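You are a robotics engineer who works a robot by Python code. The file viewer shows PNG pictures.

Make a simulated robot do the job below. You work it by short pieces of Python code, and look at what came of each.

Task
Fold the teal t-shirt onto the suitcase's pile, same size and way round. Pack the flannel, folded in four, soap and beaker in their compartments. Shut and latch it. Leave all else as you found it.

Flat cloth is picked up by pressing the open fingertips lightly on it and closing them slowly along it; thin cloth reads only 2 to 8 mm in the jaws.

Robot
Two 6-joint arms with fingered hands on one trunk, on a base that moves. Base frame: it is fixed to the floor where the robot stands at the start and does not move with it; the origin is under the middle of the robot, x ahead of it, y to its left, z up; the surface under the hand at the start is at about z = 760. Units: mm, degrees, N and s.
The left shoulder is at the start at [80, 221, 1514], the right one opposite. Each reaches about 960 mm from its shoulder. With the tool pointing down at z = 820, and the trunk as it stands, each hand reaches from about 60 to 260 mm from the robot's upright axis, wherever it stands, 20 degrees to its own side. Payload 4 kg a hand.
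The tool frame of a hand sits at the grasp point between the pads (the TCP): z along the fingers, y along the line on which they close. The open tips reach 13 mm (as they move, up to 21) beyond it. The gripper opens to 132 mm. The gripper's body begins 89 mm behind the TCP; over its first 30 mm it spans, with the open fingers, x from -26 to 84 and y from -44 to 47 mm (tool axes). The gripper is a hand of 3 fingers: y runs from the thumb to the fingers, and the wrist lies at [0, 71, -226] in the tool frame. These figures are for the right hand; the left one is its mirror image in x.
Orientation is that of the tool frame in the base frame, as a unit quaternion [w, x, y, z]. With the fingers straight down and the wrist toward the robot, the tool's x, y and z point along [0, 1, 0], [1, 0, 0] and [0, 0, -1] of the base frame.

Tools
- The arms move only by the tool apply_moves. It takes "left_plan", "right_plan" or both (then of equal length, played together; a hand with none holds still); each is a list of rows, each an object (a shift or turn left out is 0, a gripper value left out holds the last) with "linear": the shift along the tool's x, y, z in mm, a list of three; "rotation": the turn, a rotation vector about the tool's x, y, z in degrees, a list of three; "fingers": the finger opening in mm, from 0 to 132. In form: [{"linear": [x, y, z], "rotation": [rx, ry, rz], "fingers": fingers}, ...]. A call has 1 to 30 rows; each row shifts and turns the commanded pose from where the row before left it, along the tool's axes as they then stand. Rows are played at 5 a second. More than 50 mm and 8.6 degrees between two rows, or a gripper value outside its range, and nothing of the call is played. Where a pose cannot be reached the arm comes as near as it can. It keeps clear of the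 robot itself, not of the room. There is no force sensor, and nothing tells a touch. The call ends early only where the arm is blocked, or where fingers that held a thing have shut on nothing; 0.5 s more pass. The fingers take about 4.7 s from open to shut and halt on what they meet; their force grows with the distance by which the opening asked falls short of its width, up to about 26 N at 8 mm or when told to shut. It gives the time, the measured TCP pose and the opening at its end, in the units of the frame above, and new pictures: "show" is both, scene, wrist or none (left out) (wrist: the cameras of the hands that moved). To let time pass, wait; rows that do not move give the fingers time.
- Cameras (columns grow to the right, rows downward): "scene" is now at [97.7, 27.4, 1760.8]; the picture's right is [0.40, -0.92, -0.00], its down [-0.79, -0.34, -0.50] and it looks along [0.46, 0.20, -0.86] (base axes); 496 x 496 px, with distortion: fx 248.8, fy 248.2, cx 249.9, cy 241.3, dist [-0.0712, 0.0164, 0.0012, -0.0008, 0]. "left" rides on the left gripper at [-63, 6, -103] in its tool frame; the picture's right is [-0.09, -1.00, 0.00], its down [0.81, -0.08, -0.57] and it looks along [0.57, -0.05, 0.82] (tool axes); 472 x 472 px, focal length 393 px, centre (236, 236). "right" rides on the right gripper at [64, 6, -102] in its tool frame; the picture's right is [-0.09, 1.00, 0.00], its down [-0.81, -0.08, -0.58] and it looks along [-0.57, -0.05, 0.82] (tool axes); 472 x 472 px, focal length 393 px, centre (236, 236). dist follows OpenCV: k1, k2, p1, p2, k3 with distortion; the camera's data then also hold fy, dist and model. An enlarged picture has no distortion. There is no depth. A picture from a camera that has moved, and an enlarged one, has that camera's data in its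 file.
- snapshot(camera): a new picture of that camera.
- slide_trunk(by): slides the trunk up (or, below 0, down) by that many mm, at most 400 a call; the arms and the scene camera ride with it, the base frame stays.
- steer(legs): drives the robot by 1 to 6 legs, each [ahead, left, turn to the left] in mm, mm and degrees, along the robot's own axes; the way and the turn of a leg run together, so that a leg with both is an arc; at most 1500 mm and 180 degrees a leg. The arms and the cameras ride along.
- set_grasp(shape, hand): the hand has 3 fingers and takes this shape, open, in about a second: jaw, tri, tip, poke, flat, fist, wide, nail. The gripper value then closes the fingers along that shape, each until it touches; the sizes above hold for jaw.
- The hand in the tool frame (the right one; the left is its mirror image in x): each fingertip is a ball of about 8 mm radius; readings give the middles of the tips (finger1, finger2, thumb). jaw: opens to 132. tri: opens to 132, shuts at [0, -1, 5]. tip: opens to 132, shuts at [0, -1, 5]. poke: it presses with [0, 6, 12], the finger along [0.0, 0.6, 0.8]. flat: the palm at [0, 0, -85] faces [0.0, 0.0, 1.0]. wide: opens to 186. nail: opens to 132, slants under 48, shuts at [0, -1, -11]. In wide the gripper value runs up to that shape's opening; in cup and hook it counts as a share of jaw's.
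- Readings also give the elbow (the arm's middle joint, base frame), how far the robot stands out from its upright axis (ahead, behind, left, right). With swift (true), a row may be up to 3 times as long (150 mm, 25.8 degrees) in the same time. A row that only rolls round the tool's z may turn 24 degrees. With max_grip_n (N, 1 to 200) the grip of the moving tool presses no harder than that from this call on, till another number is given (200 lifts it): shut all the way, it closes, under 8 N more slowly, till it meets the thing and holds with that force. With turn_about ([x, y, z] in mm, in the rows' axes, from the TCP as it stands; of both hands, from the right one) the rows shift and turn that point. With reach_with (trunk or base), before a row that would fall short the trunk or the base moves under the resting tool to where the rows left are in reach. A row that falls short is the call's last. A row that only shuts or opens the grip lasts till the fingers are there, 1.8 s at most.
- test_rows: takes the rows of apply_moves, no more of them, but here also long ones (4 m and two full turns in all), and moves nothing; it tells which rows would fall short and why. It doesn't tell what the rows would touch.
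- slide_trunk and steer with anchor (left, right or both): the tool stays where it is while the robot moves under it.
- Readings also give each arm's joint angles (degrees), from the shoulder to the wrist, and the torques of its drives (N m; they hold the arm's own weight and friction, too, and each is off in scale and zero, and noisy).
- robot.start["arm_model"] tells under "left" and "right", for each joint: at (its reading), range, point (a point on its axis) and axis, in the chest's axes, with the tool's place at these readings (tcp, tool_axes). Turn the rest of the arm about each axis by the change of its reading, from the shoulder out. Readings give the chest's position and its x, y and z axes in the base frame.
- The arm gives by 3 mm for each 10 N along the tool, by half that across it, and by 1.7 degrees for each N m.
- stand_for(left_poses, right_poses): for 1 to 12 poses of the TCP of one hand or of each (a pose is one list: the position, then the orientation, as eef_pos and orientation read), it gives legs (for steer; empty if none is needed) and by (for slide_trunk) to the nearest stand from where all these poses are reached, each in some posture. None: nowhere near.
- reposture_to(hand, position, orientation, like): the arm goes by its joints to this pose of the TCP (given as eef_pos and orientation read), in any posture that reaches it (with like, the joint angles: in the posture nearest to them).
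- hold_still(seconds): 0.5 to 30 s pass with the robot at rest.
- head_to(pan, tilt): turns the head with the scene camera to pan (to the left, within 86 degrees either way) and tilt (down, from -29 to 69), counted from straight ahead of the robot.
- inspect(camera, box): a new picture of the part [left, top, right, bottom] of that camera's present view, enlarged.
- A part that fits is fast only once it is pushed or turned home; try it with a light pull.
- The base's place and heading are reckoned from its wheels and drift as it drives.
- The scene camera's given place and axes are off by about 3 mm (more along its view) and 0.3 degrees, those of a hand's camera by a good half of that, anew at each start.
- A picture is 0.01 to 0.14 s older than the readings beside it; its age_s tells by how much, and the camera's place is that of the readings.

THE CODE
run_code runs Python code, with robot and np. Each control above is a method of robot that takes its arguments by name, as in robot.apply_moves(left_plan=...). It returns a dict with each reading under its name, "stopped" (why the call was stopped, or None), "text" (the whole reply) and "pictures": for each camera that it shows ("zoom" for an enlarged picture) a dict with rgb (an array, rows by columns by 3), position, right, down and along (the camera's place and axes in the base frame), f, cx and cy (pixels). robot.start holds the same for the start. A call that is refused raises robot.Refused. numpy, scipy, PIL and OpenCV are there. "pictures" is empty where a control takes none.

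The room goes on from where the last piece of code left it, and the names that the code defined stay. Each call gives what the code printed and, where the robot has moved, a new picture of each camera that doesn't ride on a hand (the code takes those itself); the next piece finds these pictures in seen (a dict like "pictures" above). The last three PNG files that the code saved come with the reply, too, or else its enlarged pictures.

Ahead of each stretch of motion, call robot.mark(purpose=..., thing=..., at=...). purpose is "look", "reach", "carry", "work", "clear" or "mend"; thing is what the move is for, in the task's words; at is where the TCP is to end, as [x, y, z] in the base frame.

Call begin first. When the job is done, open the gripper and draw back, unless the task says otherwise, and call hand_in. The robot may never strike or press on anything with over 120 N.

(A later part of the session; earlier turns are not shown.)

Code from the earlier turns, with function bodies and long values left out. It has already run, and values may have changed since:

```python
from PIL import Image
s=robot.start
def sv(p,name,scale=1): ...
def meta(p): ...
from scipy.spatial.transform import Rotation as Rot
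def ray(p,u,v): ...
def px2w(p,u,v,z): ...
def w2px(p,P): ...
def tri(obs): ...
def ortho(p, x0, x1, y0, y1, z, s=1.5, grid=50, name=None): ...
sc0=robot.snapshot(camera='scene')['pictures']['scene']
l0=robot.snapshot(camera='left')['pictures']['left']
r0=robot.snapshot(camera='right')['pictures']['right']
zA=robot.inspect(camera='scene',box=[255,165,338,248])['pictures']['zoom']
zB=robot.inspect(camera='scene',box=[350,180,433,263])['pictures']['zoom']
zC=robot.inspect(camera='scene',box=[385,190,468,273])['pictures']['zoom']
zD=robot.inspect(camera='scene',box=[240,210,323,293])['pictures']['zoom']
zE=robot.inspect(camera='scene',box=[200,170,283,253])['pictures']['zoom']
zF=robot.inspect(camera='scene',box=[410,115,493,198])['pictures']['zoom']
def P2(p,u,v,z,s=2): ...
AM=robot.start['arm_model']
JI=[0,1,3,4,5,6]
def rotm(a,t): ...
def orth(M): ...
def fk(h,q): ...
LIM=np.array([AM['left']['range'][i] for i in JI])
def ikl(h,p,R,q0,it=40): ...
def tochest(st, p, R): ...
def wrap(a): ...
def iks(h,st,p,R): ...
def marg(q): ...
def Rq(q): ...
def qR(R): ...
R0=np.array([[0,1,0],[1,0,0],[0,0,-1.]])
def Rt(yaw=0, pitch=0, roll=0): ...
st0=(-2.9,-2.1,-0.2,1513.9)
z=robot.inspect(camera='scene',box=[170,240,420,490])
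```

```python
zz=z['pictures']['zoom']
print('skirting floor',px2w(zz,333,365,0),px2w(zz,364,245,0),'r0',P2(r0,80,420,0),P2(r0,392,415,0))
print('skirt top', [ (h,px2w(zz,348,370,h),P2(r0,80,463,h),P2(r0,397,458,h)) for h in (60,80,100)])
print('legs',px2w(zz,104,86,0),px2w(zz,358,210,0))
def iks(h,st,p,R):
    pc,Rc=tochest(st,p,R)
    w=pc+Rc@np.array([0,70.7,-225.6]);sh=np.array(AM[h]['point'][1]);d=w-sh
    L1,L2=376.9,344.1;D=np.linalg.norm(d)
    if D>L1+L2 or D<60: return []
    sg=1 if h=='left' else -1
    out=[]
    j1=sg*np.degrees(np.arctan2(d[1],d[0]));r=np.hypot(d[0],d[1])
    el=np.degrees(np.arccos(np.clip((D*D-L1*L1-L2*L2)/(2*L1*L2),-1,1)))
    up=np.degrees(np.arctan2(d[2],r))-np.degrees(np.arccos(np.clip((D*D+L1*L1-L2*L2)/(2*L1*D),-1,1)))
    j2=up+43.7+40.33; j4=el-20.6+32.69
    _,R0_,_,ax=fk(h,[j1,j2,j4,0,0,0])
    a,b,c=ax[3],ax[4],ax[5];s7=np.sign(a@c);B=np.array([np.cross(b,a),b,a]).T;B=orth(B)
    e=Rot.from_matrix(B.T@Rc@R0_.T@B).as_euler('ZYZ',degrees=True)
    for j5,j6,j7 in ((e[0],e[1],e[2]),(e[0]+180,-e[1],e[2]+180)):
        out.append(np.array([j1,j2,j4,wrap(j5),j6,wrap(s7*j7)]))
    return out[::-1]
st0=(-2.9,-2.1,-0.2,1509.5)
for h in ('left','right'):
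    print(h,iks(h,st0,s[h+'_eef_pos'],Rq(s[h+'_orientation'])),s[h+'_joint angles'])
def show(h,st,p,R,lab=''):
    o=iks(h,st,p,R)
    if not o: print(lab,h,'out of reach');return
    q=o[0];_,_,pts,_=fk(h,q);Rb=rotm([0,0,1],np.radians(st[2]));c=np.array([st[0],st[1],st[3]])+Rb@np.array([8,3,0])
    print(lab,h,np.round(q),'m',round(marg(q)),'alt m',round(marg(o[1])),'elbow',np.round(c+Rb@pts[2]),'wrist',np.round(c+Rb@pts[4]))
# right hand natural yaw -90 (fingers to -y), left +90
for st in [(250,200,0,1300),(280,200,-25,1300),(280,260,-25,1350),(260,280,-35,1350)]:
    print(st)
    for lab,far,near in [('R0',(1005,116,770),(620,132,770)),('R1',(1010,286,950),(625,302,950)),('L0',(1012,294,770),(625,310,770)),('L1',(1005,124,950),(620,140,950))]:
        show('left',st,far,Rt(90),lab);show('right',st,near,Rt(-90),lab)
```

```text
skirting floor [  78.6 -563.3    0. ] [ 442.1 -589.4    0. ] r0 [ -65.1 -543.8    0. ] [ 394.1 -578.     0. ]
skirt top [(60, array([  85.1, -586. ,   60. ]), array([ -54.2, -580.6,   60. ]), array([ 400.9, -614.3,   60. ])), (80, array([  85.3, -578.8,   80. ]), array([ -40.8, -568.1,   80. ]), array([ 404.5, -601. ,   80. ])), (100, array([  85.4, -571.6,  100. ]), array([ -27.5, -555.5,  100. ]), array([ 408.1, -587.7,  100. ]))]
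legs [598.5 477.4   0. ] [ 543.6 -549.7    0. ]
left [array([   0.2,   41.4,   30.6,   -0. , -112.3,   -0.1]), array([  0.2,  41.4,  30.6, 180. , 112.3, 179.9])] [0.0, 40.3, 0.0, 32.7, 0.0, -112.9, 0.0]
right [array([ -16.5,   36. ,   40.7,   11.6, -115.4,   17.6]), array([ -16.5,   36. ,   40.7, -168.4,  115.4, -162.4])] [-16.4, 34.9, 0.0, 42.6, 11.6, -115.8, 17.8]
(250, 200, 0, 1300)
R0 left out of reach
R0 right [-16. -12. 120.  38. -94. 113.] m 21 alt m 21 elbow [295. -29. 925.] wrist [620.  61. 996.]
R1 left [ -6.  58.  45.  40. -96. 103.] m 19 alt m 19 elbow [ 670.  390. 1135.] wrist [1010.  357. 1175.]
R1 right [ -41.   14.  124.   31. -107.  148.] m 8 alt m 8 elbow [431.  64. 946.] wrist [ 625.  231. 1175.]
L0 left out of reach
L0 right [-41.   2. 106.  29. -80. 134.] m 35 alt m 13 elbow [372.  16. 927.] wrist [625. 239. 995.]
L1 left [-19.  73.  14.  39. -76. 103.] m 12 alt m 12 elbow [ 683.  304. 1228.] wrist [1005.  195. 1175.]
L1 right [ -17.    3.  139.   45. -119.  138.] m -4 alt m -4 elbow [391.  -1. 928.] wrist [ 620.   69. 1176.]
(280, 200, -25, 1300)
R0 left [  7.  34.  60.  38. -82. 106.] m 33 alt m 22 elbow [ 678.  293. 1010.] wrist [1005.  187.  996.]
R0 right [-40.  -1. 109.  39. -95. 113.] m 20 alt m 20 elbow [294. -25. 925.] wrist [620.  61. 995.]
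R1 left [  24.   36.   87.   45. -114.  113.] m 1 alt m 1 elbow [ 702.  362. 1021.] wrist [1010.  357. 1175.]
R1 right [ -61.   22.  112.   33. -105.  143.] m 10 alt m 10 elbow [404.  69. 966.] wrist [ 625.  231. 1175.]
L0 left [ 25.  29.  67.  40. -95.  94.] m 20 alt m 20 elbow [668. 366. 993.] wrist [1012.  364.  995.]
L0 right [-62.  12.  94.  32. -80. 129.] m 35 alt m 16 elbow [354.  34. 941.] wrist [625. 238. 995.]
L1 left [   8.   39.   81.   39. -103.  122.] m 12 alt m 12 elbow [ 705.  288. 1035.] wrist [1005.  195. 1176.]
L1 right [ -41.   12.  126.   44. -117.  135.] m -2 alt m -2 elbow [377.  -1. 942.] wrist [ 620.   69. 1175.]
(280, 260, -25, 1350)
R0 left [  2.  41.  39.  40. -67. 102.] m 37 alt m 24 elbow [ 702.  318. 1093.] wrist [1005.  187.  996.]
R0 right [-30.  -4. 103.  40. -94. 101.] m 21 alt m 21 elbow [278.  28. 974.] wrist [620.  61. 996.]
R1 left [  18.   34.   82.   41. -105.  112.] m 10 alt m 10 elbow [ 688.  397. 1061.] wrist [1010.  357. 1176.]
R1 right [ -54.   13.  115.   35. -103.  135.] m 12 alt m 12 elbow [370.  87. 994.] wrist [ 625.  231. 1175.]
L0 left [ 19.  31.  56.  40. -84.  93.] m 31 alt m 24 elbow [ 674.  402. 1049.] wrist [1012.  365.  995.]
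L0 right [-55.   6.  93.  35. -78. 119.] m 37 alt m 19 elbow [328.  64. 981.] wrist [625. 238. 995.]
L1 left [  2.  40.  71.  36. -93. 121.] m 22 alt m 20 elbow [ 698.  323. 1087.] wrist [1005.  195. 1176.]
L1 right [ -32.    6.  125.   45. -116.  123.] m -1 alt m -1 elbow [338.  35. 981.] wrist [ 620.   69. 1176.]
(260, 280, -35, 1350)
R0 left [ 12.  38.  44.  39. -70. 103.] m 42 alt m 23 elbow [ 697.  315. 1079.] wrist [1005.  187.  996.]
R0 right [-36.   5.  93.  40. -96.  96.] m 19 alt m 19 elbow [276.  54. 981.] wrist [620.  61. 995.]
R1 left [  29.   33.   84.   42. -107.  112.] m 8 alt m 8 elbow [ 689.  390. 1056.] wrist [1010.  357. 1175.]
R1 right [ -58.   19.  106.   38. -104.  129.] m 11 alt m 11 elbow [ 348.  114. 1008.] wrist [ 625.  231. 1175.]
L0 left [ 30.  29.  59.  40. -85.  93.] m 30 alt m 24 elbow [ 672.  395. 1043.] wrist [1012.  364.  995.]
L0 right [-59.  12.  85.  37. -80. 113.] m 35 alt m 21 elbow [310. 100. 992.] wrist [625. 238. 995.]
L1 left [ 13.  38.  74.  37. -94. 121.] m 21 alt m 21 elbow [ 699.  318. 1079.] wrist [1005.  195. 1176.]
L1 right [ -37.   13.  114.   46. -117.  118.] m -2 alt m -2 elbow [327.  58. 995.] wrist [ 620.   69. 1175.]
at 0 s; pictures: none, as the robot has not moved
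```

```python
import itertools
def score(st,poses,br=0):
    m=99
    for h,p,R in poses:
        o=iks(h,st,p,R)
        if not o: return -99
        q=o[br];m=min(m,marg(q),(q[2]-25))
    return m
def sidefold_poses():
    P=[]
    for far,near,sg in [((1005,116),(620,132),1),((1012,294),(625,310),-1)]:
        for h,pt,yaw in (('left',far,90),('right',near,-90)):
            P.append((h,(*pt,775),Rt(yaw)))
            P.append((h,(pt[0],pt[1]+sg*170,950),Rt(yaw,15,0)))
            P.append((h,(pt[0],pt[1]+sg*25,780),Rt(yaw,0,sg*25)))
    return P
SP=sidefold_poses()
def legok(st):
    Rb=rotm([0,0,1],np.radians(st[2]))[:2,:2];d=Rb.T@(np.array([598,477])-st[:2])
    q=np.abs(d)-np.array([290,255])+60
    return np.linalg.norm(np.maximum(q,0))-60-30
res=[]
for st in itertools.product((260,300,340,380),(100,150,200,250,300),(-5,-15,-25,-35),(1350,1400,1450,1510)):
    res.append((round(score(np.array(st),SP),1),st,round(legok(np.array(st)))))
res.sort(reverse=True)
for r in [r for r in res if r[2]>40][:14]: print(r)
def carry_poses(l=12):
    P=[]
    for h,sg in (('left',1),('right',-1)):
        P.append((h,(822,212+sg*72,775),Rt(0,0,-sg*l)))
        P.append((h,(822,212+sg*72,1080),Rt(0,40,-sg*l)))
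    Q=[]
    for h,sg in (('left',1),('right',-1)):
        Q.append((h,(1080,-297+sg*72,1060),Rt(-4,45,-sg*l)))
        Q.append((h,(895,-288+sg*72,810),Rt(-4,10,-sg*l)))
    return P,Q
P,Q=carry_poses()
for lab,PP in (('pick',P),('place',Q),('both',P+Q)):
    res=[(round(score(np.array(st),PP),1),st) for st in itertools.product((260,300,340,380,410),(-220,-150,-100,-50,0,100,200),(-4,-15,-25),(1400,1450,1510,1580))]
    res.sort(reverse=True);print(lab,res[:8])
```

```text
(np.float64(18.7), (340, 200, -35, 1450), 90)
(np.float64(17.7), (380, 200, -35, 1450), 67)
(np.float64(17.2), (300, 250, -35, 1400), 72)
(np.float64(16.8), (380, 150, -25, 1450), 103)
(np.float64(16.5), (340, 250, -35, 1450), 49)
(np.float64(16.4), (340, 250, -35, 1400), 49)
(np.float64(15.2), (380, 200, -25, 1450), 58)
(np.float64(14.2), (300, 200, -35, 1400), 113)
(np.float64(13.3), (340, 150, -35, 1450), 131)
(np.float64(13.2), (340, 200, -25, 1400), 75)
(np.float64(13.1), (380, 150, -35, 1450), 108)
(np.float64(12.6), (340, 200, -35, 1400), 90)
(np.float64(12.5), (380, 100, -25, 1450), 149)
(np.float64(12.3), (340, 150, -25, 1400), 120)
pick [(np.float64(-3.2), (410, 200, -4, 1510)), (np.float64(-3.6), (410, 200, -15, 1510)), (np.float64(-4.0), (380, 200, -4, 1510)), (np.float64(-4.8), (340, 200, -4, 1510)), (np.float64(-7.0), (410, 100, -4, 1510)), (np.float64(-8.1), (380, 100, -4, 1510)), (np.float64(-13.6), (410, 200, -25, 1450)), (np.float64(-14.5), (410, 200, -15, 1450))]
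place [(np.float64(13.9), (340, -220, -4, 1510)), (np.float64(12.2), (410, -220, -4, 1580)), (np.float64(11.8), (380, -150, -15, 1510)), (np.float64(11.6), (380, -220, -4, 1510)), (np.float64(10.8), (410, -150, -15, 1510)), (np.float64(10.5), (410, -100, -15, 1510)), (np.float64(10.4), (410, 0, -15, 1510)), (np.float64(10.2), (410, -50, -15, 1510))]
both [(np.float64(-24.7), (380, 0, -4, 1450)), (np.float64(-25.2), (410, 0, -4, 1450)), (np.float64(-27.1), (410, -50, -4, 1450)), (np.float64(-32.8), (340, 0, -4, 1400)), (np.float64(-32.9), (380, 100, -15, 1400)), (np.float64(-33.0), (410, 100, -15, 1400)), (np.float64(-34.6), (410, 100, -25, 1400)), (np.float64(-34.9), (380, 0, -4, 1400))]
at 0 s; pictures: none, as the robot has not moved
```

```python
for st in [(400,200,-4,1510),(400,200,-4,1560),(340,200,-35,1450),(380,100,-10,1400),(330,0,-4,1350)]:
    print(st)
    for h,sg in (('left',1),('right',-1)):
        for lab,p,R in [('std pick',(822,212+sg*72,775),Rt(0,3,-sg*12)),('std up',(860,212+sg*72,1070),Rt(0,60,-sg*12)),
                        ('flip pick',(822,212+sg*72,775),Rt(180,0,0)),('flip up',(822,212+sg*72,1070),Rt(180,0,0)),
                        ('flip far',(1080,-297+sg*72,1060),Rt(176,10,0)),('flip end',(895,-288+sg*72,810),Rt(176,5,0))]:
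            o=iks(h,st,p,R)
            print('  ',h,lab,[np.round(q) for q in o],[round(marg(q)) for q in o])
```

```text
(400, 200, -4, 1510)
   left std pick [array([  -9.,    6.,   65.,   18., -106.,    8.]), array([  -9.,    6.,   65., -162.,  106., -172.])] [9, 0]
   left std up [array([-22., -23., 134.,   2., -88.,  28.]), array([ -22.,  -23.,  134., -178.,   88., -152.])] [13, -14]
   left flip pick [array([ -24.,  -11.,   84.,  -28.,  -40., -136.]), array([-24., -11.,  84., 152.,  40.,  44.])] [36, 12]
   left flip up [array([ -24.,   -9.,  133.,  -17.,  -88., -157.]), array([-24.,  -9., 133., 163.,  88.,  23.])] [14, 1]
   left flip far [] []
   left flip end [] []
   right std pick [array([ -20.,   13.,   56.,   19., -103.,   10.]), array([ -20.,   13.,   56., -161.,  103., -170.])] [12, 2]
   right std up [array([-33., -16., 129.,   0., -90.,  31.]), array([ -33.,  -16.,  129., -180.,   90., -149.])] [18, -16]
   right flip pick [array([ -34.,   -4.,   78.,  -29.,  -41., -134.]), array([-34.,  -4.,  78., 151.,  41.,  46.])] [38, 13]
   right flip up [array([ -34.,   -2.,  126.,  -19.,  -88., -156.]), array([-34.,  -2., 126., 161.,  88.,  24.])] [16, 3]
   right flip far [array([ 30.,  39.,  62.,  27., -58., 145.]), array([  30.,   39.,   62., -153.,   58.,  -35.])] [27, 11]
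   right flip end [array([ 40.,  19.,  53.,  42., -44., 116.]), array([  40.,   19.,   53., -138.,   44.,  -64.])] [51, 26]
(400, 200, -4, 1560)
   left std pick [array([ -9.,  12.,  49.,  17., -95.,   5.]), array([  -9.,   12.,   49., -163.,   95., -175.])] [20, -3]
   left std up [array([-22., -24., 127.,   2., -79.,  28.]), array([ -22.,  -24.,  127., -178.,   79., -152.])] [20, -14]
   left flip pick [array([ -24.,   -7.,   71.,  -34.,  -32., -128.]), array([-24.,  -7.,  71., 146.,  32.,  52.])] [44, 18]
   left flip up [array([ -24.,  -12.,  127.,  -18.,  -79., -155.]), array([-24., -12., 127., 162.,  79.,  25.])] [17, 2]
   left flip far [] []
   left flip end [] []
   right std pick [array([-20.,  21.,  35.,  19., -90.,   6.]), array([ -20.,   21.,   35., -161.,   90., -174.])] [25, -2]
   right std up [array([-33., -17., 122.,   0., -81.,  31.]), array([ -33.,  -17.,  122., -180.,   81., -149.])] [25, -16]
   right flip pick [array([ -34.,   -0.,   64.,  -36.,  -33., -125.]), array([-34.,  -0.,  64., 144.,  33.,  55.])] [47, 20]
   right flip up [array([ -34.,   -6.,  121.,  -19.,  -80., -153.]), array([-34.,  -6., 121., 161.,  80.,  27.])] [19, 3]
   right flip far [array([ 30.,  39.,  54.,  30., -51., 140.]), array([  30.,   39.,   54., -150.,   51.,  -40.])] [32, 14]
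   right flip end [array([ 40.,  27.,  31.,  56., -34.,  98.]), array([  40.,   27.,   31., -124.,   34.,  -82.])] [29, 29]
(340, 200, -35, 1450)
   left std pick [array([  34.,   -5.,   88.,   11., -121.,   -1.]), array([  34.,   -5.,   88., -169.,  121.,  179.])] [-6, -7]
   left std up [array([ 30., -30., 149.,   9., -98.,  10.]), array([  30.,  -30.,  149., -171.,   98., -170.])] [-2, -7]
   left flip pick [array([  22.,  -23.,  104.,  -13.,  -43., -160.]), array([ 22., -23., 104., 167.,  43.,  20.])] [12, -3]
   left flip up [array([  22.,  -13.,  148.,   -9.,  -97., -171.]), array([ 22., -13., 148., 171.,  97.,   9.])] [-1, -7]
   left flip far [] []
   left flip end [] []
   right std pick [] []
   right std up [array([-52.,  13., 108.,   5., -99.,  21.]), array([ -52.,   13.,  108., -175.,   99., -159.])] [16, -11]
   right flip pick [array([ -55.,   21.,   55.,  -19.,  -40., -150.]), array([-55.,  21.,  55., 161.,  40.,  30.])] [22, 3]
   right flip up [array([ -55.,   25.,  100.,  -12.,  -87., -164.]), array([-55.,  25., 100., 168.,  87.,  16.])] [8, -4]
   right flip far [] []
   right flip end [] []
(380, 100, -10, 1400)
   left std pick [array([  14.,   -0.,   92.,    9., -130.,   -5.]), array([  14.,   -0.,   92., -171.,  130.,  175.])] [-15, -15]
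   left std up [array([  14.,  -17.,  151.,   14., -114.,    6.]), array([  14.,  -17.,  151., -166.,  114., -174.])] [-4, -4]
   left flip pick [array([   5.,  -20.,  110.,   -4.,  -51., -174.]), array([  5., -20., 110., 176.,  51.,   6.])] [-2, -12]
   left flip up [array([   5.,   -0.,  148.,   -3., -108., -177.]), array([  5.,  -0., 148., 177., 108.,   3.])] [-5, -13]
   left flip far [array([ -38.,   68.,   23.,  -39.,  -58., -125.]), array([-38.,  68.,  23., 141.,  58.,  55.])] [21, 21]
   left flip end [array([ -49.,   41.,   36.,  -44.,  -57., -106.]), array([-49.,  41.,  36., 136.,  57.,  74.])] [34, 28]
   right std pick [array([ -36.,   21.,   64.,   27., -114.,   27.]), array([ -36.,   21.,   64., -153.,  114., -153.])] [1, 1]
   right std up [array([ -50.,    7.,  126.,   -4., -110.,   40.]), array([ -50.,    7.,  126.,  176.,  110., -140.])] [5, -12]
   right flip pick [array([ -49.,    7.,   84.,  -28.,  -61., -133.]), array([-49.,   7.,  84., 152.,  61.,  47.])] [39, 12]
   right flip up [array([ -49.,   21.,  118.,  -25., -104., -154.]), array([-49.,  21., 118., 155., 104.,  26.])] [11, 9]
   right flip far [array([ 13.,  41.,  77.,  16., -70., 162.]), array([  13.,   41.,   77., -164.,   70.,  -18.])] [10, 0]
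   right flip end [array([ 21.,   9.,  85.,  23., -55., 147.]), array([  21.,    9.,   85., -157.,   55.,  -33.])] [25, 7]
(330, 0, -4, 1350)
   left std pick [array([  18.,   13.,   84.,    1., -136.,  -18.]), array([  18.,   13.,   84., -179.,  136.,  162.])] [-21, -21]
   left std up [array([  25.,    4.,  141.,   23., -128.,   -2.]), array([  25.,    4.,  141., -157.,  128.,  178.])] [-13, -13]
   left flip pick [array([ 16.,  -8., 109.,   9., -62., 167.]), array([  16.,   -8.,  109., -171.,   62.,  -13.])] [5, -7]
   left flip up [array([  16.,   17.,  137.,    8., -115.,  174.]), array([  16.,   17.,  137., -172.,  115.,   -6.])] [-2, -8]
   left flip far [array([ -35.,   65.,   39.,  -30.,  -63., -142.]), array([-35.,  65.,  39., 150.,  63.,  38.])] [30, 14]
   left flip end [array([ -45.,   31.,   62.,  -34.,  -62., -128.]), array([-45.,  31.,  62., 146.,  62.,  52.])] [44, 18]
   right std pick [array([ -37.,   33.,   53.,   30., -111.,   34.]), array([ -37.,   33.,   53., -150.,  111., -146.])] [4, 4]
   right std up [array([ -51.,   23.,  113.,   -7., -114.,   45.]), array([ -51.,   23.,  113.,  173.,  114., -135.])] [1, -9]
   right flip pick [array([ -50.,   20.,   75.,  -30.,  -67., -129.]), array([-50.,  20.,  75., 150.,  67.,  51.])] [43, 14]
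   right flip up [array([ -50.,   35.,  102.,  -28., -105., -150.]), array([-50.,  35., 102., 152., 105.,  30.])] [10, 10]
   right flip far [array([ 10.,  44.,  81.,   8., -75., 172.]), array([  10.,   44.,   81., -172.,   75.,   -8.])] [0, -8]
   right flip end [array([ 14.,   7.,  96.,  11., -60., 165.]), array([  14.,    7.,   96., -169.,   60.,  -15.])] [7, -5]
at 0 s; pictures: none, as the robot has not moved
```

```python
Lp=[[*map(float,p),*qR(R)] for h,p,R in SP if h=='left'];Rp=[[*map(float,p),*qR(R)] for h,p,R in SP if h=='right']
r=robot.stand_for(left_poses=Lp,right_poses=Rp);print(r['text'])
P,Q=carry_poses()
r=robot.stand_for(left_poses=[[*map(float,p),*qR(R)] for h,p,R in Q if h=='left'],right_poses=[[*map(float,p),*qR(R)] for h,p,R in Q if h=='right']);print(r['text'])
for st in [(320,210,-22,1410),(330,200,-25,1420),(310,230,-28,1400)]:
    print(st,legok(np.array(st)))
    for h,p,R in SP: show(h,st,p,R)
```

```text
legs: [[525.0, 150.0, 0.0], [0.0, 0.0, -15.0]]
by: -100.0
legs: [[525.0, -150.0, 0.0], [0.0, 0.0, -15.0]]
by: 0.0
(320, 210, -22, 1410) 66.69872213895576
 left [  1.  33.  43.  41. -66.  97.] m 41 alt m 25 elbow [ 703.  302. 1118.] wrist [1005.  187. 1001.]
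 left [ 18.  16.  98.  39. -95.  99.] m 20 alt m 20 elbow [ 620.  377. 1061.] wrist [ 947.  357. 1168.]
 left [ -6.  42.  29.  15. -65. 112.] m 27 alt m -1 elbow [ 729.  255. 1159.] wrist [1005.  110. 1014.]
 right [-38. -10. 100.  39. -81. 102.] m 34 alt m 23 elbow [ 290.  -31. 1034.] wrist [ 620.   61. 1000.]
 right [-68.  -0. 119.  18. -80. 134.] m 28 alt m 2 elbow [ 341.    2. 1035.] wrist [ 562.  231. 1167.]
 right [-26. -10.  93.  66. -83.  85.] m 32 alt m 32 elbow [ 286.  -26. 1035.] wrist [620.  -3. 955.]
 left [ 20.  26.  55.  40. -82.  86.] m 33 alt m 24 elbow [ 680.  378. 1091.] wrist [1012.  365. 1000.]
 left [  0.  22.  89.  32. -83. 111.] m 32 alt m 16 elbow [ 646.  319. 1078.] wrist [ 954.  195. 1168.]
 left [ 27.  31.  39.  65. -85.  70.] m 30 alt m 30 elbow [ 705.  404. 1109.] wrist [1012.  428.  954.]
 right [-62.   4.  86.  33. -65. 123.] m 45 alt m 17 elbow [ 364.   17. 1039.] wrist [ 625.  238. 1000.]
 right [-42. -14. 132.  32. -90. 113.] m 15 alt m 15 elbow [ 268.  -42. 1037.] wrist [ 567.   69. 1168.]
 right [-70.  12.  77.  10. -79. 137.] m 35 alt m -6 elbow [ 395.   62. 1052.] wrist [ 625.  315. 1013.]
(330, 200, -25, 1420) 79.30895115565949
 left [  5.  28.  50.  41. -68.  97.] m 47 alt m 25 elbow [ 697.  297. 1107.] wrist [1005.  187. 1001.]
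 left [ 24.  13. 101.  40. -96.  97.] m 19 alt m 19 elbow [ 619.  364. 1063.] wrist [ 947.  357. 1168.]
 left [ -2.  35.  41.  14. -70. 113.] m 39 alt m -2 elbow [ 718.  256. 1134.] wrist [1005.  110. 1014.]
 right [-42.  -9.  98.  39. -78. 103.] m 37 alt m 23 elbow [ 294.  -40. 1044.] wrist [ 620.   60. 1000.]
 right [-72.   0. 117.  18. -78. 134.] m 30 alt m 2 elbow [ 341.   -4. 1046.] wrist [ 562.  230. 1167.]
 right [-31. -10.  91.  66. -81.  84.] m 34 alt m 34 elbow [ 289.  -36. 1044.] wrist [620.  -3. 955.]
 left [ 25.  23.  59.  40. -83.  85.] m 32 alt m 24 elbow [ 680.  366. 1089.] wrist [1012.  364. 1000.]
 left [  4.  18.  93.  32. -84. 110.] m 31 alt m 16 elbow [ 644.  313. 1077.] wrist [ 954.  195. 1168.]
 left [ 32.  27.  43.  64. -88.  69.] m 27 alt m 27 elbow [ 705.  391. 1106.] wrist [1012.  428.  954.]
 right [-66.   5.  82.  33. -63. 122.] m 41 alt m 17 elbow [ 369.   14. 1051.] wrist [ 625.  238. 1000.]
 right [-47. -13. 130.  32. -88. 114.] m 17 alt m 16 elbow [ 268.  -52. 1047.] wrist [ 567.   69. 1168.]
 right [-73.  14.  74.  10. -77. 137.] m 34 alt m -6 elbow [ 399.   61. 1066.] wrist [ 625.  315. 1013.]
(310, 230, -28, 1400) 68.2958655184915
 left [  7.  31.  49.  40. -69. 100.] m 46 alt m 24 elbow [ 698.  306. 1098.] wrist [1005.  187. 1001.]
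 left [ 24.  15. 101.  39. -97. 100.] m 18 alt m 18 elbow [ 624.  378. 1049.] wrist [ 947.  357. 1168.]
 left [ -0.  38.  38.  14. -70. 114.] m 36 alt m -2 elbow [ 720.  263. 1131.] wrist [1005.  110. 1014.]
 right [-39.  -6.  98.  39. -85. 100.] m 30 alt m 23 elbow [ 282.   -2. 1023.] wrist [ 620.   61. 1000.]
 right [-68.   2. 118.  22. -84. 129.] m 29 alt m 6 elbow [ 320.   30. 1027.] wrist [ 562.  231. 1167.]
 right [-28.  -6.  90.  65. -88.  85.] m 27 alt m 27 elbow [ 283.   -2. 1023.] wrist [620.  -3. 955.]
 left [ 25.  24.  60.  40. -84.  88.] m 31 alt m 24 elbow [ 676.  379. 1074.] wrist [1012.  364. 1000.]
 left [  5.  22.  91.  31. -84. 112.] m 31 alt m 15 elbow [ 650.  321. 1067.] wrist [ 954.  195. 1168.]
 left [ 32.  27.  46.  65. -87.  74.] m 28 alt m 28 elbow [ 695.  404. 1086.] wrist [1012.  428.  954.]
 right [-63.   6.  85.  34. -69. 119.] m 44 alt m 18 elbow [ 344.   42. 1031.] wrist [ 625.  238. 1000.]
 right [-42.  -9. 130.  35. -95. 110.] m 17 alt m 17 elbow [ 263.   -7. 1024.] wrist [ 567.   69. 1168.]
 right [-71.  14.  77.  11. -81. 132.] m 34 alt m -5 elbow [ 373.   83. 1045.] wrist [ 625.  315. 1013.]
at 0 s; pictures: scene
```

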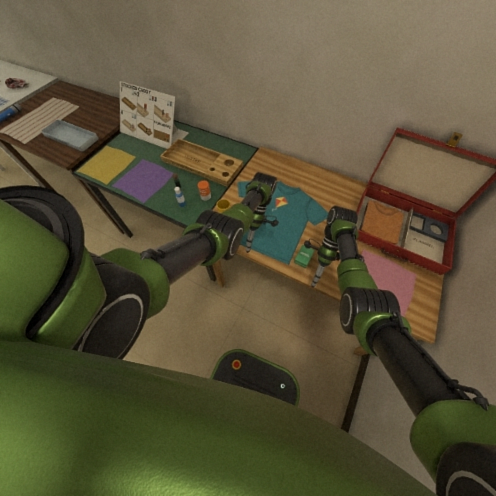

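```python
from scipy.spatial.transform import Slerp
LAST=dict(robot.start)
CMD={};FING={'left':132.,'right':132.}
def meas(h,r=None):
    r=r or LAST;return np.array(r[h+'_eef_pos'],float),Rq(r[h+'_orientation'])
def sync(*hs):
    for h in hs or ('left','right'): CMD[h]=meas(h)
sync()
def torows(start,poses):
    p,R=start;rows=[]
    for (p1,R1,f) in poses:
        row={'linear':[float(v) for v in R.T@(p1-p)],'rotation':[float(v) for v in np.degrees(Rot.from_matrix(R.T@R1).as_rotvec())]}
        if f is not None: row['fingers']=float(np.clip(f,0,132))
        rows.append(row);p,R=p1,R1
    return rows
def lin(a,b,n,f0=None,f1=None):
    sl=Slerp([0,1],Rot.from_matrix([a[1],b[1]]));out=[]
    for k in range(1,n+1):
        t=k/n;out.append((np.array(a[0],float)*(1-t)+np.array(b[0],float)*t,sl(t).as_matrix(),None if f1 is None else (f0*(1-t)+f1*t)))
    return out
def build(h,wps,start=None,smooth=0):
    # wps: list of (n,p,R,f)
    a=start or CMD[h];f0=FING[h];out=[];a0=a
    for n,p,R,f in wps:
        p=a[0] if p is None else np.array(p,float);R=a[1] if R is None else R
        out+=lin(a,(p,R),n,f0,f);a=(p,R)
        if f is not None:f0=f
    for _ in range(smooth):
        Ps=np.array([a0[0]]+[o[0] for o in out]);Q=Ps.copy();Q[1:-1]=(Ps[:-2]+2*Ps[1:-1]+Ps[2:])/4
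        out=[(Q[i+1],o[1],o[2]) for i,o in enumerate(out)]
    return out
def rep(r,hs=('left','right')):
    print('t',r['clock'],'stopped',r['stopped'],'base',r['robot x, y, heading'],'chest',r['chest position'])
    for h in hs:
        p,R=meas(h,r);e=np.degrees(Rot.from_matrix(R@CMD[h][1].T).as_rotvec())
        print(' ',h,p,'err',p-CMD[h][0],e,'w',r[h+'_grip_width'],'tips',r[h+'_fingertips'],'q',r[h+'_joint angles'],'tq',r[h+'_joint torques'])
TIPS=[]
def play(L=None,R=None,quiet=False,**kw):
    global LAST
    n=len(L or R);i=0
    if L and R: assert len(L)==len(R),(len(L),len(R))
    ch=int(np.ceil(n/np.ceil(n/30)))
    while i<n:
        a={}
        if L:a['left_plan']=torows(CMD['left'],L[i:i+ch])
        if R:a['right_plan']=torows(CMD['right'],R[i:i+ch])
        r=robot.apply_moves(**a,**kw);LAST=r
        for h,X in (('left',L),('right',R)):
            if X:
                e=X[i:i+ch][-1];CMD[h]=(e[0],e[1])
                fs=[x[2] for x in X[i:i+ch] if x[2] is not None]
                if fs:FING[h]=fs[-1]
                TIPS.append((h,r[h+'_grip_width'],r[h+'_fingertips']))
        i+=ch
        if r['stopped']: print('STOPPED',r['text']);break
    if not quiet: rep(r,[h for h,X in (('left',L),('right',R)) if X])
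    return r
def test(L=None,R=None):
    a={}
    def thin(X):
        if len(X)<=30: return X
        return [X[i] for i in np.round(np.linspace(0,len(X)-1,30)).astype(int)]
    if L:a['left_plan']=torows(CMD['left'],thin(L))
    if R:a['right_plan']=torows(CMD['right'],thin(R))
    r=robot.test_rows(**a);print(r['text']);return r
def curst():
    b=LAST['robot x, y, heading'];return (b[0],b[1],b[2],LAST['chest position'][2]-4)
def viast(st,p,R,st_now=None):
    # pose now that becomes (p,R) once the robot stands at st
    sn=st_now or curst();pc,Rc=tochest(st,p,R);Rb=rotm([0,0,1],np.radians(sn[2]))
    return np.array([sn[0],sn[1],sn[3]])+Rb@(np.array([8,3,0])+pc),Rb@Rc
ST1=(325,200,-22,1420)
Lw=[(1,*viast(ST1,(1005,116,880),Rt(90-2.2)),60)]+[(1,*viast(ST1,p,R),None) for h,p,R in SP if h=='left']
Rw=[(1,*viast(ST1,(620,132,880),Rt(-90-2.2)),60)]+[(1,*viast(ST1,p,R),None) for h,p,R in SP if h=='right']
print(Lw[0][1],Rw[0][1])
test(build('left',Lw),build('right',Rw));
```

```text
[659.7 172.4 969.9] [296.3  44.3 969.9]
left hand would fall short: row 4 (row 4: the arm would meet the other arm; short by 186.0 mm and 24.0 degrees; another posture of the arm reaches the last pose; with reach_with the robot looks for a place from which the rows are in reach)
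right hand would fall short: row 1, 2, 3 (row 1: joint 5 at its end (1 is at the shoulder); short by 295.0 mm and 70.0 degrees; another posture of the arm reaches the last pose; with reach_with the robot looks for a place from which the rows are in reach)
left fingertips at the last pose, as now bent (base frame): [[595.0, 381.0, 836.0], [572.0, 373.0, 836.0], [633.0, 252.0, 900.0]]
right fingertips at the last pose, as now bent (base frame): [[279.0, 128.0, 897.0], [257.0, 119.0, 897.0], [218.0, 249.0, 835.0]]
at 0 s; pictures: scene
```

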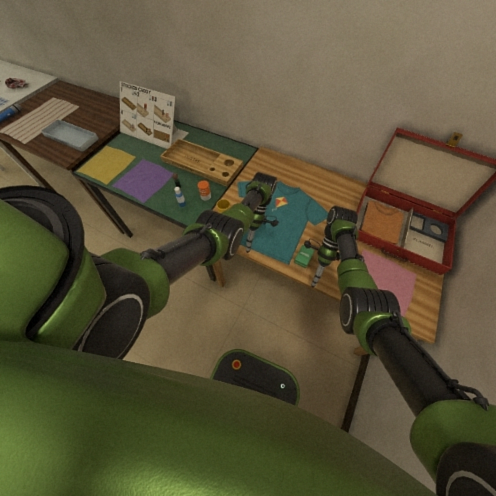

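```python
def fkb(h,st,q):
    P,R,pts,_=fk(h,q);Rb=rotm([0,0,1],np.radians(st[2]));c=np.array([st[0],st[1],st[3]])+Rb@np.array([8,3,0])
    return c+Rb@P,Rb@R
def qnow(h): return np.array(LAST[h+'_joint angles'])[JI]
def jpath(h,p,R,n,f=None,start=None,st=None,br=None):
    st=st or curst();a=start or CMD[h]
    o=iks(h,st,*a)
    if br is None: br=int(np.argmin([np.abs(q-qnow(h)).sum() for q in o]))
    q0=o[br];q1=iks(h,st,p,R)[br]
    pa,Ra=fkb(h,st,q0);pb,Rb_=fkb(h,st,q1)
    ea=Rot.from_matrix(a[1]@Ra.T).as_rotvec();eb=Rot.from_matrix(R@Rb_.T).as_rotvec()
    out=[]
    for k in range(1,n+1):
        t=k/n;P,Rr=fkb(h,st,q0*(1-t)+q1*t)
        out.append((P+(a[0]-pa)*(1-t)+(np.array(p)-pb)*t,Rot.from_rotvec(ea*(1-t)+eb*t).as_matrix()@Rr,None if f is None else FING[h]*(1-t)+f*t))
    return out
def steps(h,X,start=None):
    rows=torows(start or CMD[h],X)
    return round(max(np.linalg.norm(r['linear']) for r in rows),1),round(max(np.linalg.norm(r['rotation']) for r in rows),1)
L1=jpath('left',*viast(ST1,(1005,116,890),Rt(90-2.2)),14,60)
R1=jpath('right',*viast(ST1,(620,132,890),Rt(-90-2.2)),14,60)
print(steps('left',L1),steps('right',R1));print(np.array([x[0] for x in L1]).T);print(np.array([x[0] for x in R1]).T)
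Lx=L1+build('left',Lw[1:],start=L1[-1][:2]);Rx=R1+build('right',Rw[1:],start=R1[-1][:2])
test(Lx,Rx);
```

```text
(np.float64(17.1), np.float64(8.3)) (np.float64(35.1), np.float64(5.8))
[[614.9 627.5 638.3 647.2 654.2 659.5 663.1 665.2 666.1 666.  665.1 663.7 661.8 659.7]
 [223.5 225.7 227.6 229.  229.6 229.2 227.6 224.6 220.  213.9 206.  196.4 185.1 172.4]
 [889.8 892.7 896.6 901.5 907.1 913.1 919.6 926.5 933.6 941.3 949.5 958.5 968.6 979.9]]
[[556.9 550.2 540.9 529.1 514.7 498.  479.1 458.  434.9 410.1 383.6 355.7 326.5 296.3]
 [-48.1 -37.6 -27.5 -17.9  -8.9  -0.4   7.5  14.7  21.4  27.4  32.8  37.5  41.3  44.3]
 [884.8 882.3 881.6 882.7 885.4 889.7 895.5 902.7 911.3 921.6 933.4 947.  962.4 979.9]]
left hand would fall short: row 17 (row 17: the arm would meet the other arm; short by 186.0 mm and 24.0 degrees; another posture of the arm reaches the last pose; with reach_with the robot looks for a place from which the rows are in reach)
right hand would fall short: row 16 (row 16: the arm would meet the other arm; short by 55.0 mm and 3.0 degrees; another posture of the arm reaches the last pose; with reach_with the robot looks for a place from which the rows are in reach)
left fingertips at the last pose, as now bent (base frame): [[595.0, 381.0, 836.0], [572.0, 372.0, 836.0], [633.0, 252.0, 900.0]]
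right fingertips at the last pose, as now bent (base frame): [[280.0, 128.0, 897.0], [257.0, 119.0, 897.0], [218.0, 249.0, 835.0]]
at 0 s; pictures: scene
```

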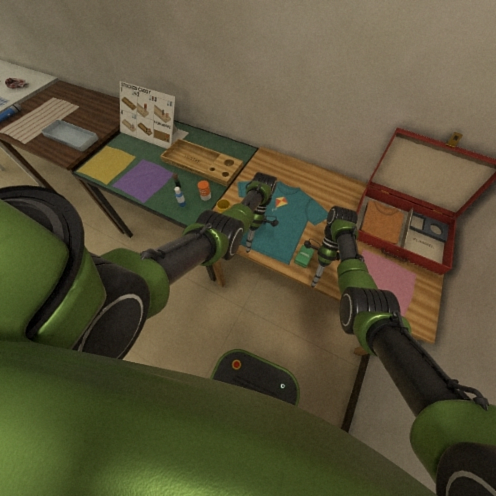

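```python
def tst_at(st,Lposes,Rposes,pre=None):
    L1=jpath('left',*viast(st,*Lposes[0]),12,60);R1=jpath('right',*viast(st,*Rposes[0]),12,60)
    Lx=L1+build('left',[(3,*viast(st,p,R),None) for p,R in Lposes[1:]],start=L1[-1][:2])
    Rx=R1+build('right',[(3,*viast(st,p,R),None) for p,R in Rposes[1:]],start=R1[-1][:2])
    a=dict(left_plan=torows(CMD['left'],Lx),right_plan=torows(CMD['right'],Rx))
    t=robot.test_rows(**a)['text'];print(st,[l for l in t.split('\n') if 'fingertips' not in l])
for st in [(325,200,-22,1420),(310,240,-28,1400),(300,260,-32,1390)]:
    Lp=[((1005,116,890),Rt(88)),((1005,116,775),Rt(88)),((1010,286,950),Rt(88,0,-10)),((1005,141,780),Rt(88,0,25)),((1005,120,880),Rt(88,0,10))]
    Rp=[((620,132,890),Rt(-92)),((620,132,775),Rt(-92)),((625,302,950),Rt(-92,0,25)),((620,157,780),Rt(-92,0,25)),((620,135,880),Rt(-92,0,10))]
    tst_at(st,Lp,Rp)
    Lp=[((1012,294,890),Rt(88)),((1012,294,775),Rt(88)),((1005,124,950),Rt(88,0,-10)),((1012,269,780),Rt(88,0,-25)),((1012,290,860),Rt(88,0,-25))]
    Rp=[((625,310,850),Rt(-92)),((625,310,775),Rt(-92)),((620,140,950),Rt(-92,20,0)),((625,285,780),Rt(-92,0,-20)),((625,305,830),Rt(-92,0,-10))]
    tst_at(st,Lp,Rp);print(legok(np.array(st)))
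```

```text
(325, 200, -22, 1420) ['every row is in reach']
(325, 200, -22, 1420) ['every row is in reach']
74.0975277175441
(310, 240, -28, 1400) ['every row is in reach']
(310, 240, -28, 1400) ['every row is in reach']
59.466389589902235
(300, 260, -32, 1390) ['every row is in reach']
(300, 260, -32, 1390) ['every row is in reach']
56.94237760743948
at 0 s; pictures: scene
```

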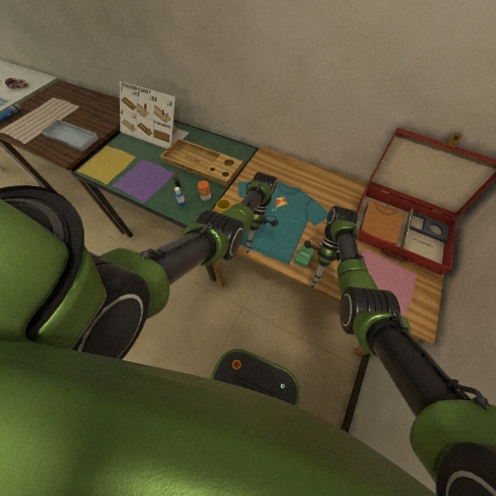

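```python
def steer_to(x,y,hd,**kw):
    global LAST
    b=LAST['robot x, y, heading'];th=np.radians(wrap(hd-b[2]));Rb=rotm([0,0,1],np.radians(b[2]))[:2,:2]
    d=Rb.T@(np.array([x,y])-b[:2])
    if abs(th)>1e-3:
        V=np.array([[np.sin(th),-(1-np.cos(th))],[1-np.cos(th),np.sin(th)]])/th;d=np.linalg.solve(V,d)
    r=robot.steer(legs=[[float(d[0]),float(d[1]),float(np.degrees(th))]],**kw);LAST=r;sync();rep(r);return r
def trunk(by,**kw):
    global LAST
    r=robot.slide_trunk(by=float(by),**kw);LAST=r;sync();rep(r);return r
ST1=(315,220,-25,1410)
robot.mark(purpose='reach',thing='teal t-shirt',at=[1005,116,880])
L1=jpath('left',*viast(ST1,(1005,116,880),Rt(88)),15,60)
R1=jpath('right',*viast(ST1,(620,132,880),Rt(-92)),15,60)
print(steps('left',L1),steps('right',R1))
r=play(L1,R1)
scA=robot.snapshot(camera='scene')['pictures']['scene']
lA=robot.snapshot(camera='left')['pictures']['left'];rA=robot.snapshot(camera='right')['pictures']['right']
sv(lA,'l.png',2);sv(rA,'r.png',2)
```

```text
(np.float64(15.1), np.float64(8.0)) (np.float64(31.4), np.float64(5.2))
t 4.5 stopped None base [-2.9, -2.1, -0.2] chest [3.4, 0.7, 1513.9]
  left [664.8 192.3 981.6] err [-2.3 -0.6  1.7] [-0.   0.2  0. ] w 60.0 tips [[-12.9, 38.0, 5.6], [11.8, 37.1, 5.1], [0.0, -38.9, 4.4]] q [3.8, 28.5, 0.0, 68.9, 37.8, -83.7, 109.5] tq [0.55, 15.31, -0.45, 7.76, 0.52, 0.0, -0.11]
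  right [308.6  45.1 980.9] err [-2.3 -0.8  1. ] [ 0.2 -0.3 -0.1] w 60.0 tips [[11.3, 38.3, 4.8], [-12.7, 38.0, 4.9], [-0.3, -38.6, 4.3]] q [-38.4, -8.1, 0.0, 116.2, 38.2, -93.8, 113.1] tq [-1.01, 5.89, -0.21, 10.73, 0.76, 0.34, 0.18]
at 4 s; pictures: scene, l.png, r.png
```

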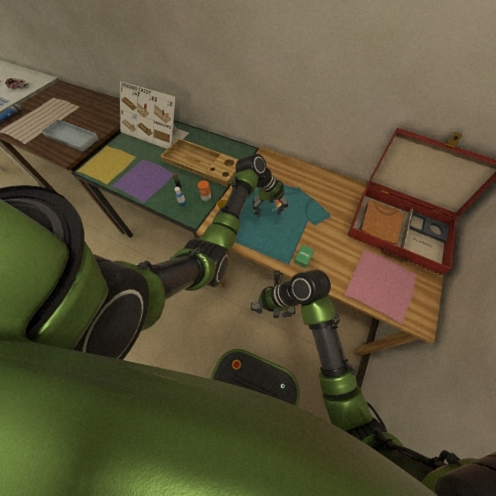

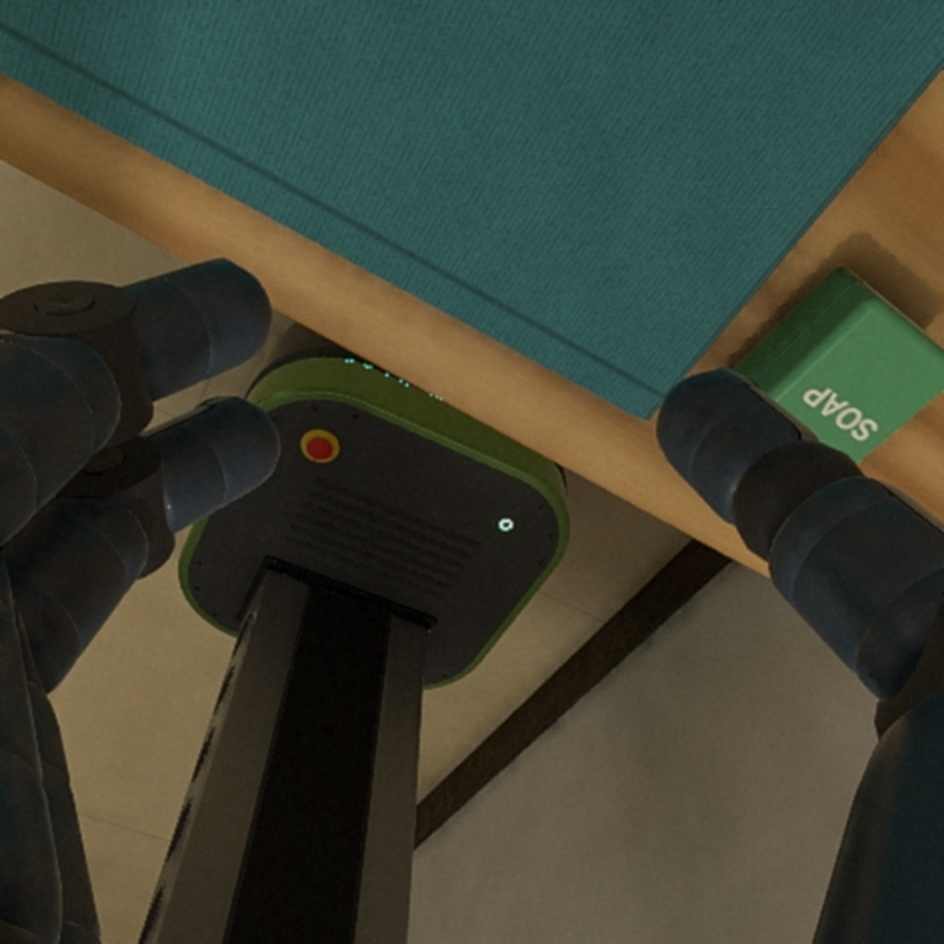

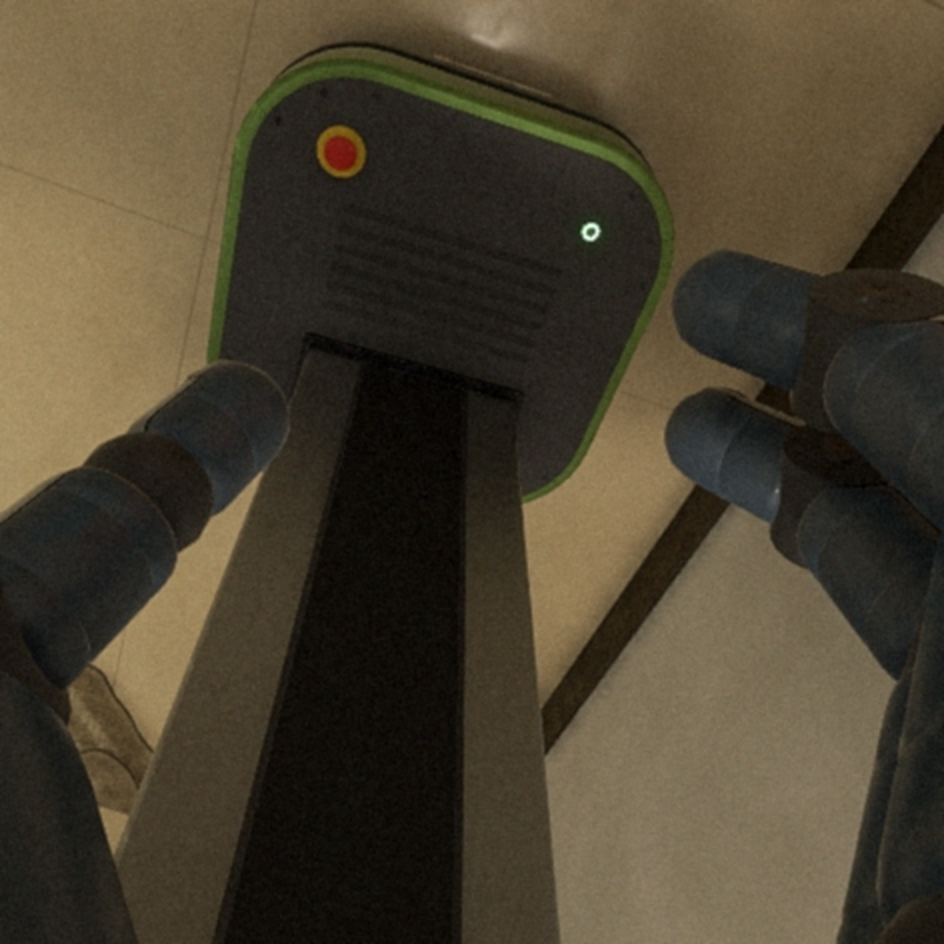

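```python
zFl0=robot.inspect(camera='scene',box=[340,240,430,330])['pictures']['zoom']
zCase0=robot.inspect(camera='scene',box=[345,175,465,295])['pictures']['zoom']
sv(zFl0,'a.png',2);sv(zCase0,'b.png',2)
print(tri([(lA,643/2,418/2),(zD,582/2,654/2)]))
for z in (755,760,765): print(z,P2(lA,643,418,z),P2(lA,0,72,z),P2(lA,943,70,z),'edge',P2(lA,0,160,z),P2(lA,765,578,z))
r=steer_to(*ST1[:3])
r=trunk(-100)
```

```text
(array([587.8,  54.6, 762.3]), [array([2.5, 0.2]), array([-3.1,  0.8])])
755 [583.9  53.4 755. ] [595.1 356.4 755. ] [763.5  42.7 755. ] edge [561.9 351.2 755. ] [529.1 -69.6 755. ]
760 [586.  56. 760.] [597.1 354.4 760. ] [762.9  45.5 760. ] edge [564.4 349.2 760. ] [532.  -65.2 760. ]
765 [588.1  58.5 765. ] [599.  352.4 765. ] [762.2  48.2 765. ] edge [566.8 347.3 765. ] [535.  -60.8 765. ]
t 7.5 stopped None base [319.9, 230.8, -25.3] chest [326.4, 230.9, 1513.9]
  left [1005.4  121.3  981.4] err [0. 0. 0.] [0. 0. 0.] w 60.0 tips [[-12.9, 38.0, 5.6], [11.8, 37.1, 5.1], [0.0, -38.9, 4.4]] q [3.7, 28.2, 0.0, 69.5, 37.6, -83.6, 109.4] tq [0.59, 15.27, -0.76, 7.62, 0.54, -0.02, -0.06]
  right [621.6 140.3 980.5] err [0. 0. 0.] [0. 0. 0.] w 60.0 tips [[11.3, 38.3, 4.8], [-12.7, 38.0, 4.9], [-0.3, -38.6, 4.3]] q [-38.3, -7.9, 0.0, 116.0, 38.2, -94.0, 113.2] tq [-0.99, 5.67, -0.16, 10.64, 0.75, 0.35, 0.19]
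t 9.2 stopped None base [319.9, 230.7, -25.3] chest [324.5, 230.5, 1413.2]
  left [1004.6  121.   883.3] err [0. 0. 0.] [0. 0. 0.] w 60.0 tips [[-12.9, 38.0, 5.6], [11.8, 37.1, 5.1], [0.0, -38.9, 4.4]] q [3.7, 28.2, 0.0, 69.7, 37.6, -83.8, 109.5] tq [0.93, 15.98, -0.68, 7.27, 0.5, 0.1, -0.13]
  right [620.7 140.1 881.8] err [0. 0. 0.] [0. 0. 0.] w 60.0 tips [[11.3, 38.3, 4.8], [-12.7, 38.0, 4.9], [-0.3, -38.6, 4.3]] q [-38.3, -7.8, 0.0, 116.2, 38.2, -94.2, 113.3] tq [-0.66, 6.67, 0.02, 9.97, 0.84, 0.31, 0.12]
at 9 s; pictures: scene, a.png, b.png
```

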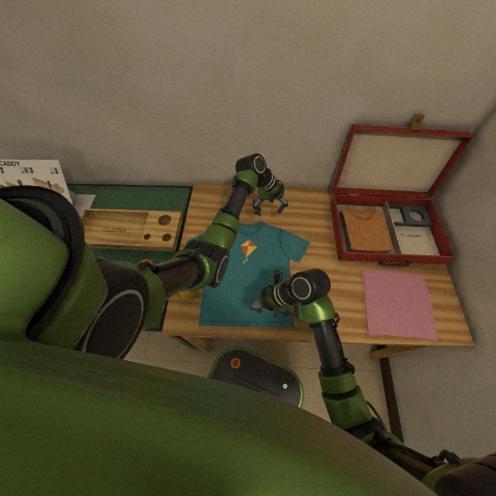

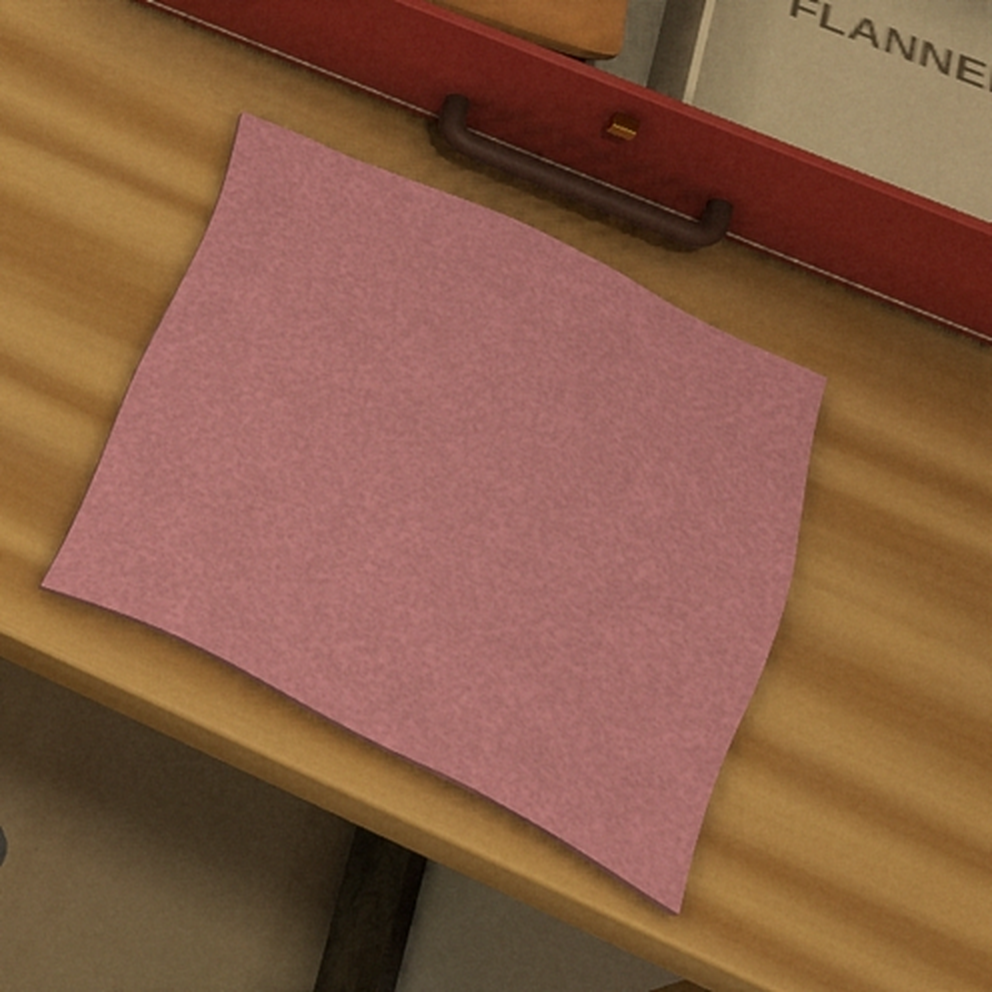

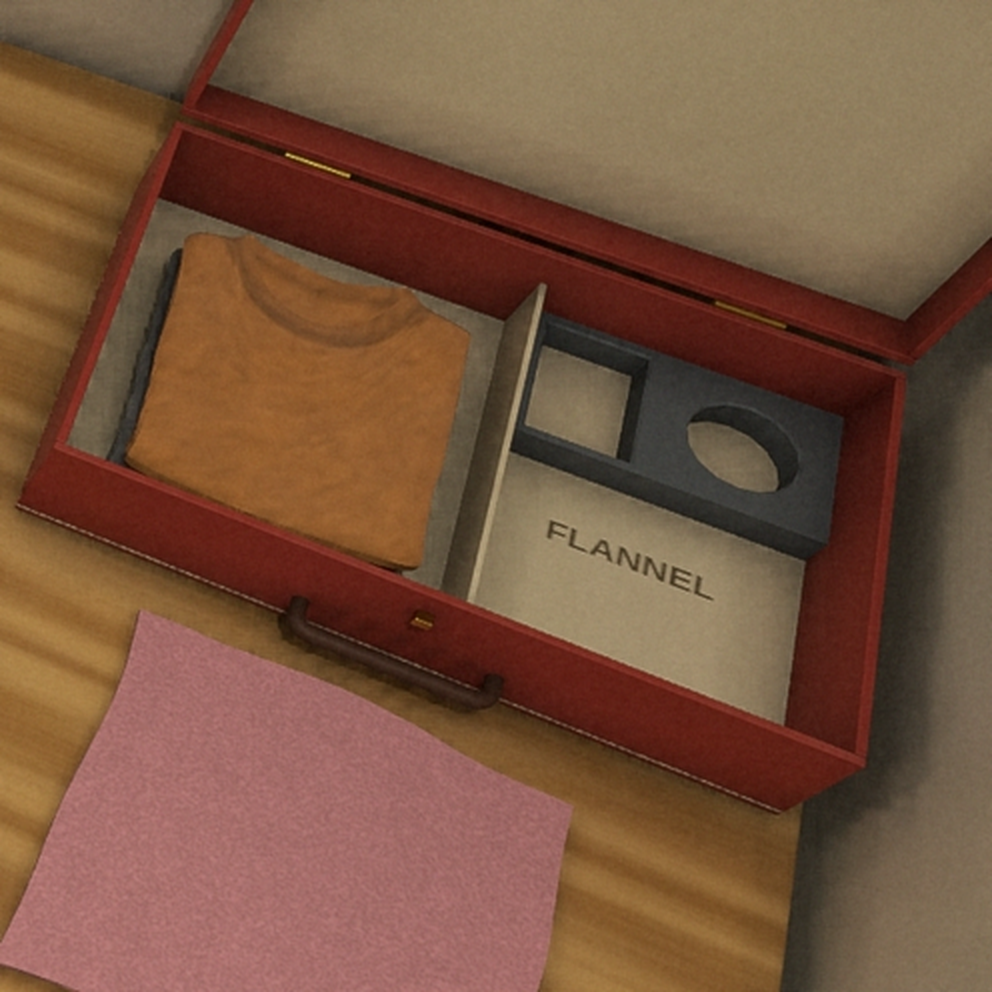

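```python
def snap(c): return robot.snapshot(camera=c)['pictures'][c]
def zoom(box,c='scene'): return robot.inspect(camera=c,box=[int(b) for b in box])['pictures']['zoom']
def zoomw(P,half=45,c='scene',ref=None):
    ref=ref or snap(c);u,v=w2px(ref,P);W=ref['rgb'].shape[0]
    u=np.clip(u,half,W-half);v=np.clip(v,half,W-half)
    return zoom([round(u-half),round(v-half),round(u+half),round(v+half)],c)
zS1=zoom([180,205,320,345]);zP1=zoom([325,180,425,280])
l1=snap('left');r1=snap('right')
ortho(zS1,550,1100,-80,500,761,s=1.8,name='a.png')
sv(zP1,'b.png',2)
Image.fromarray(np.hstack([l1['rgb'],r1['rgb']])).resize((1888,944),Image.LANCZOS).save('c.png')
```

```text
at 9 s; pictures: a.png, b.png, c.png
```

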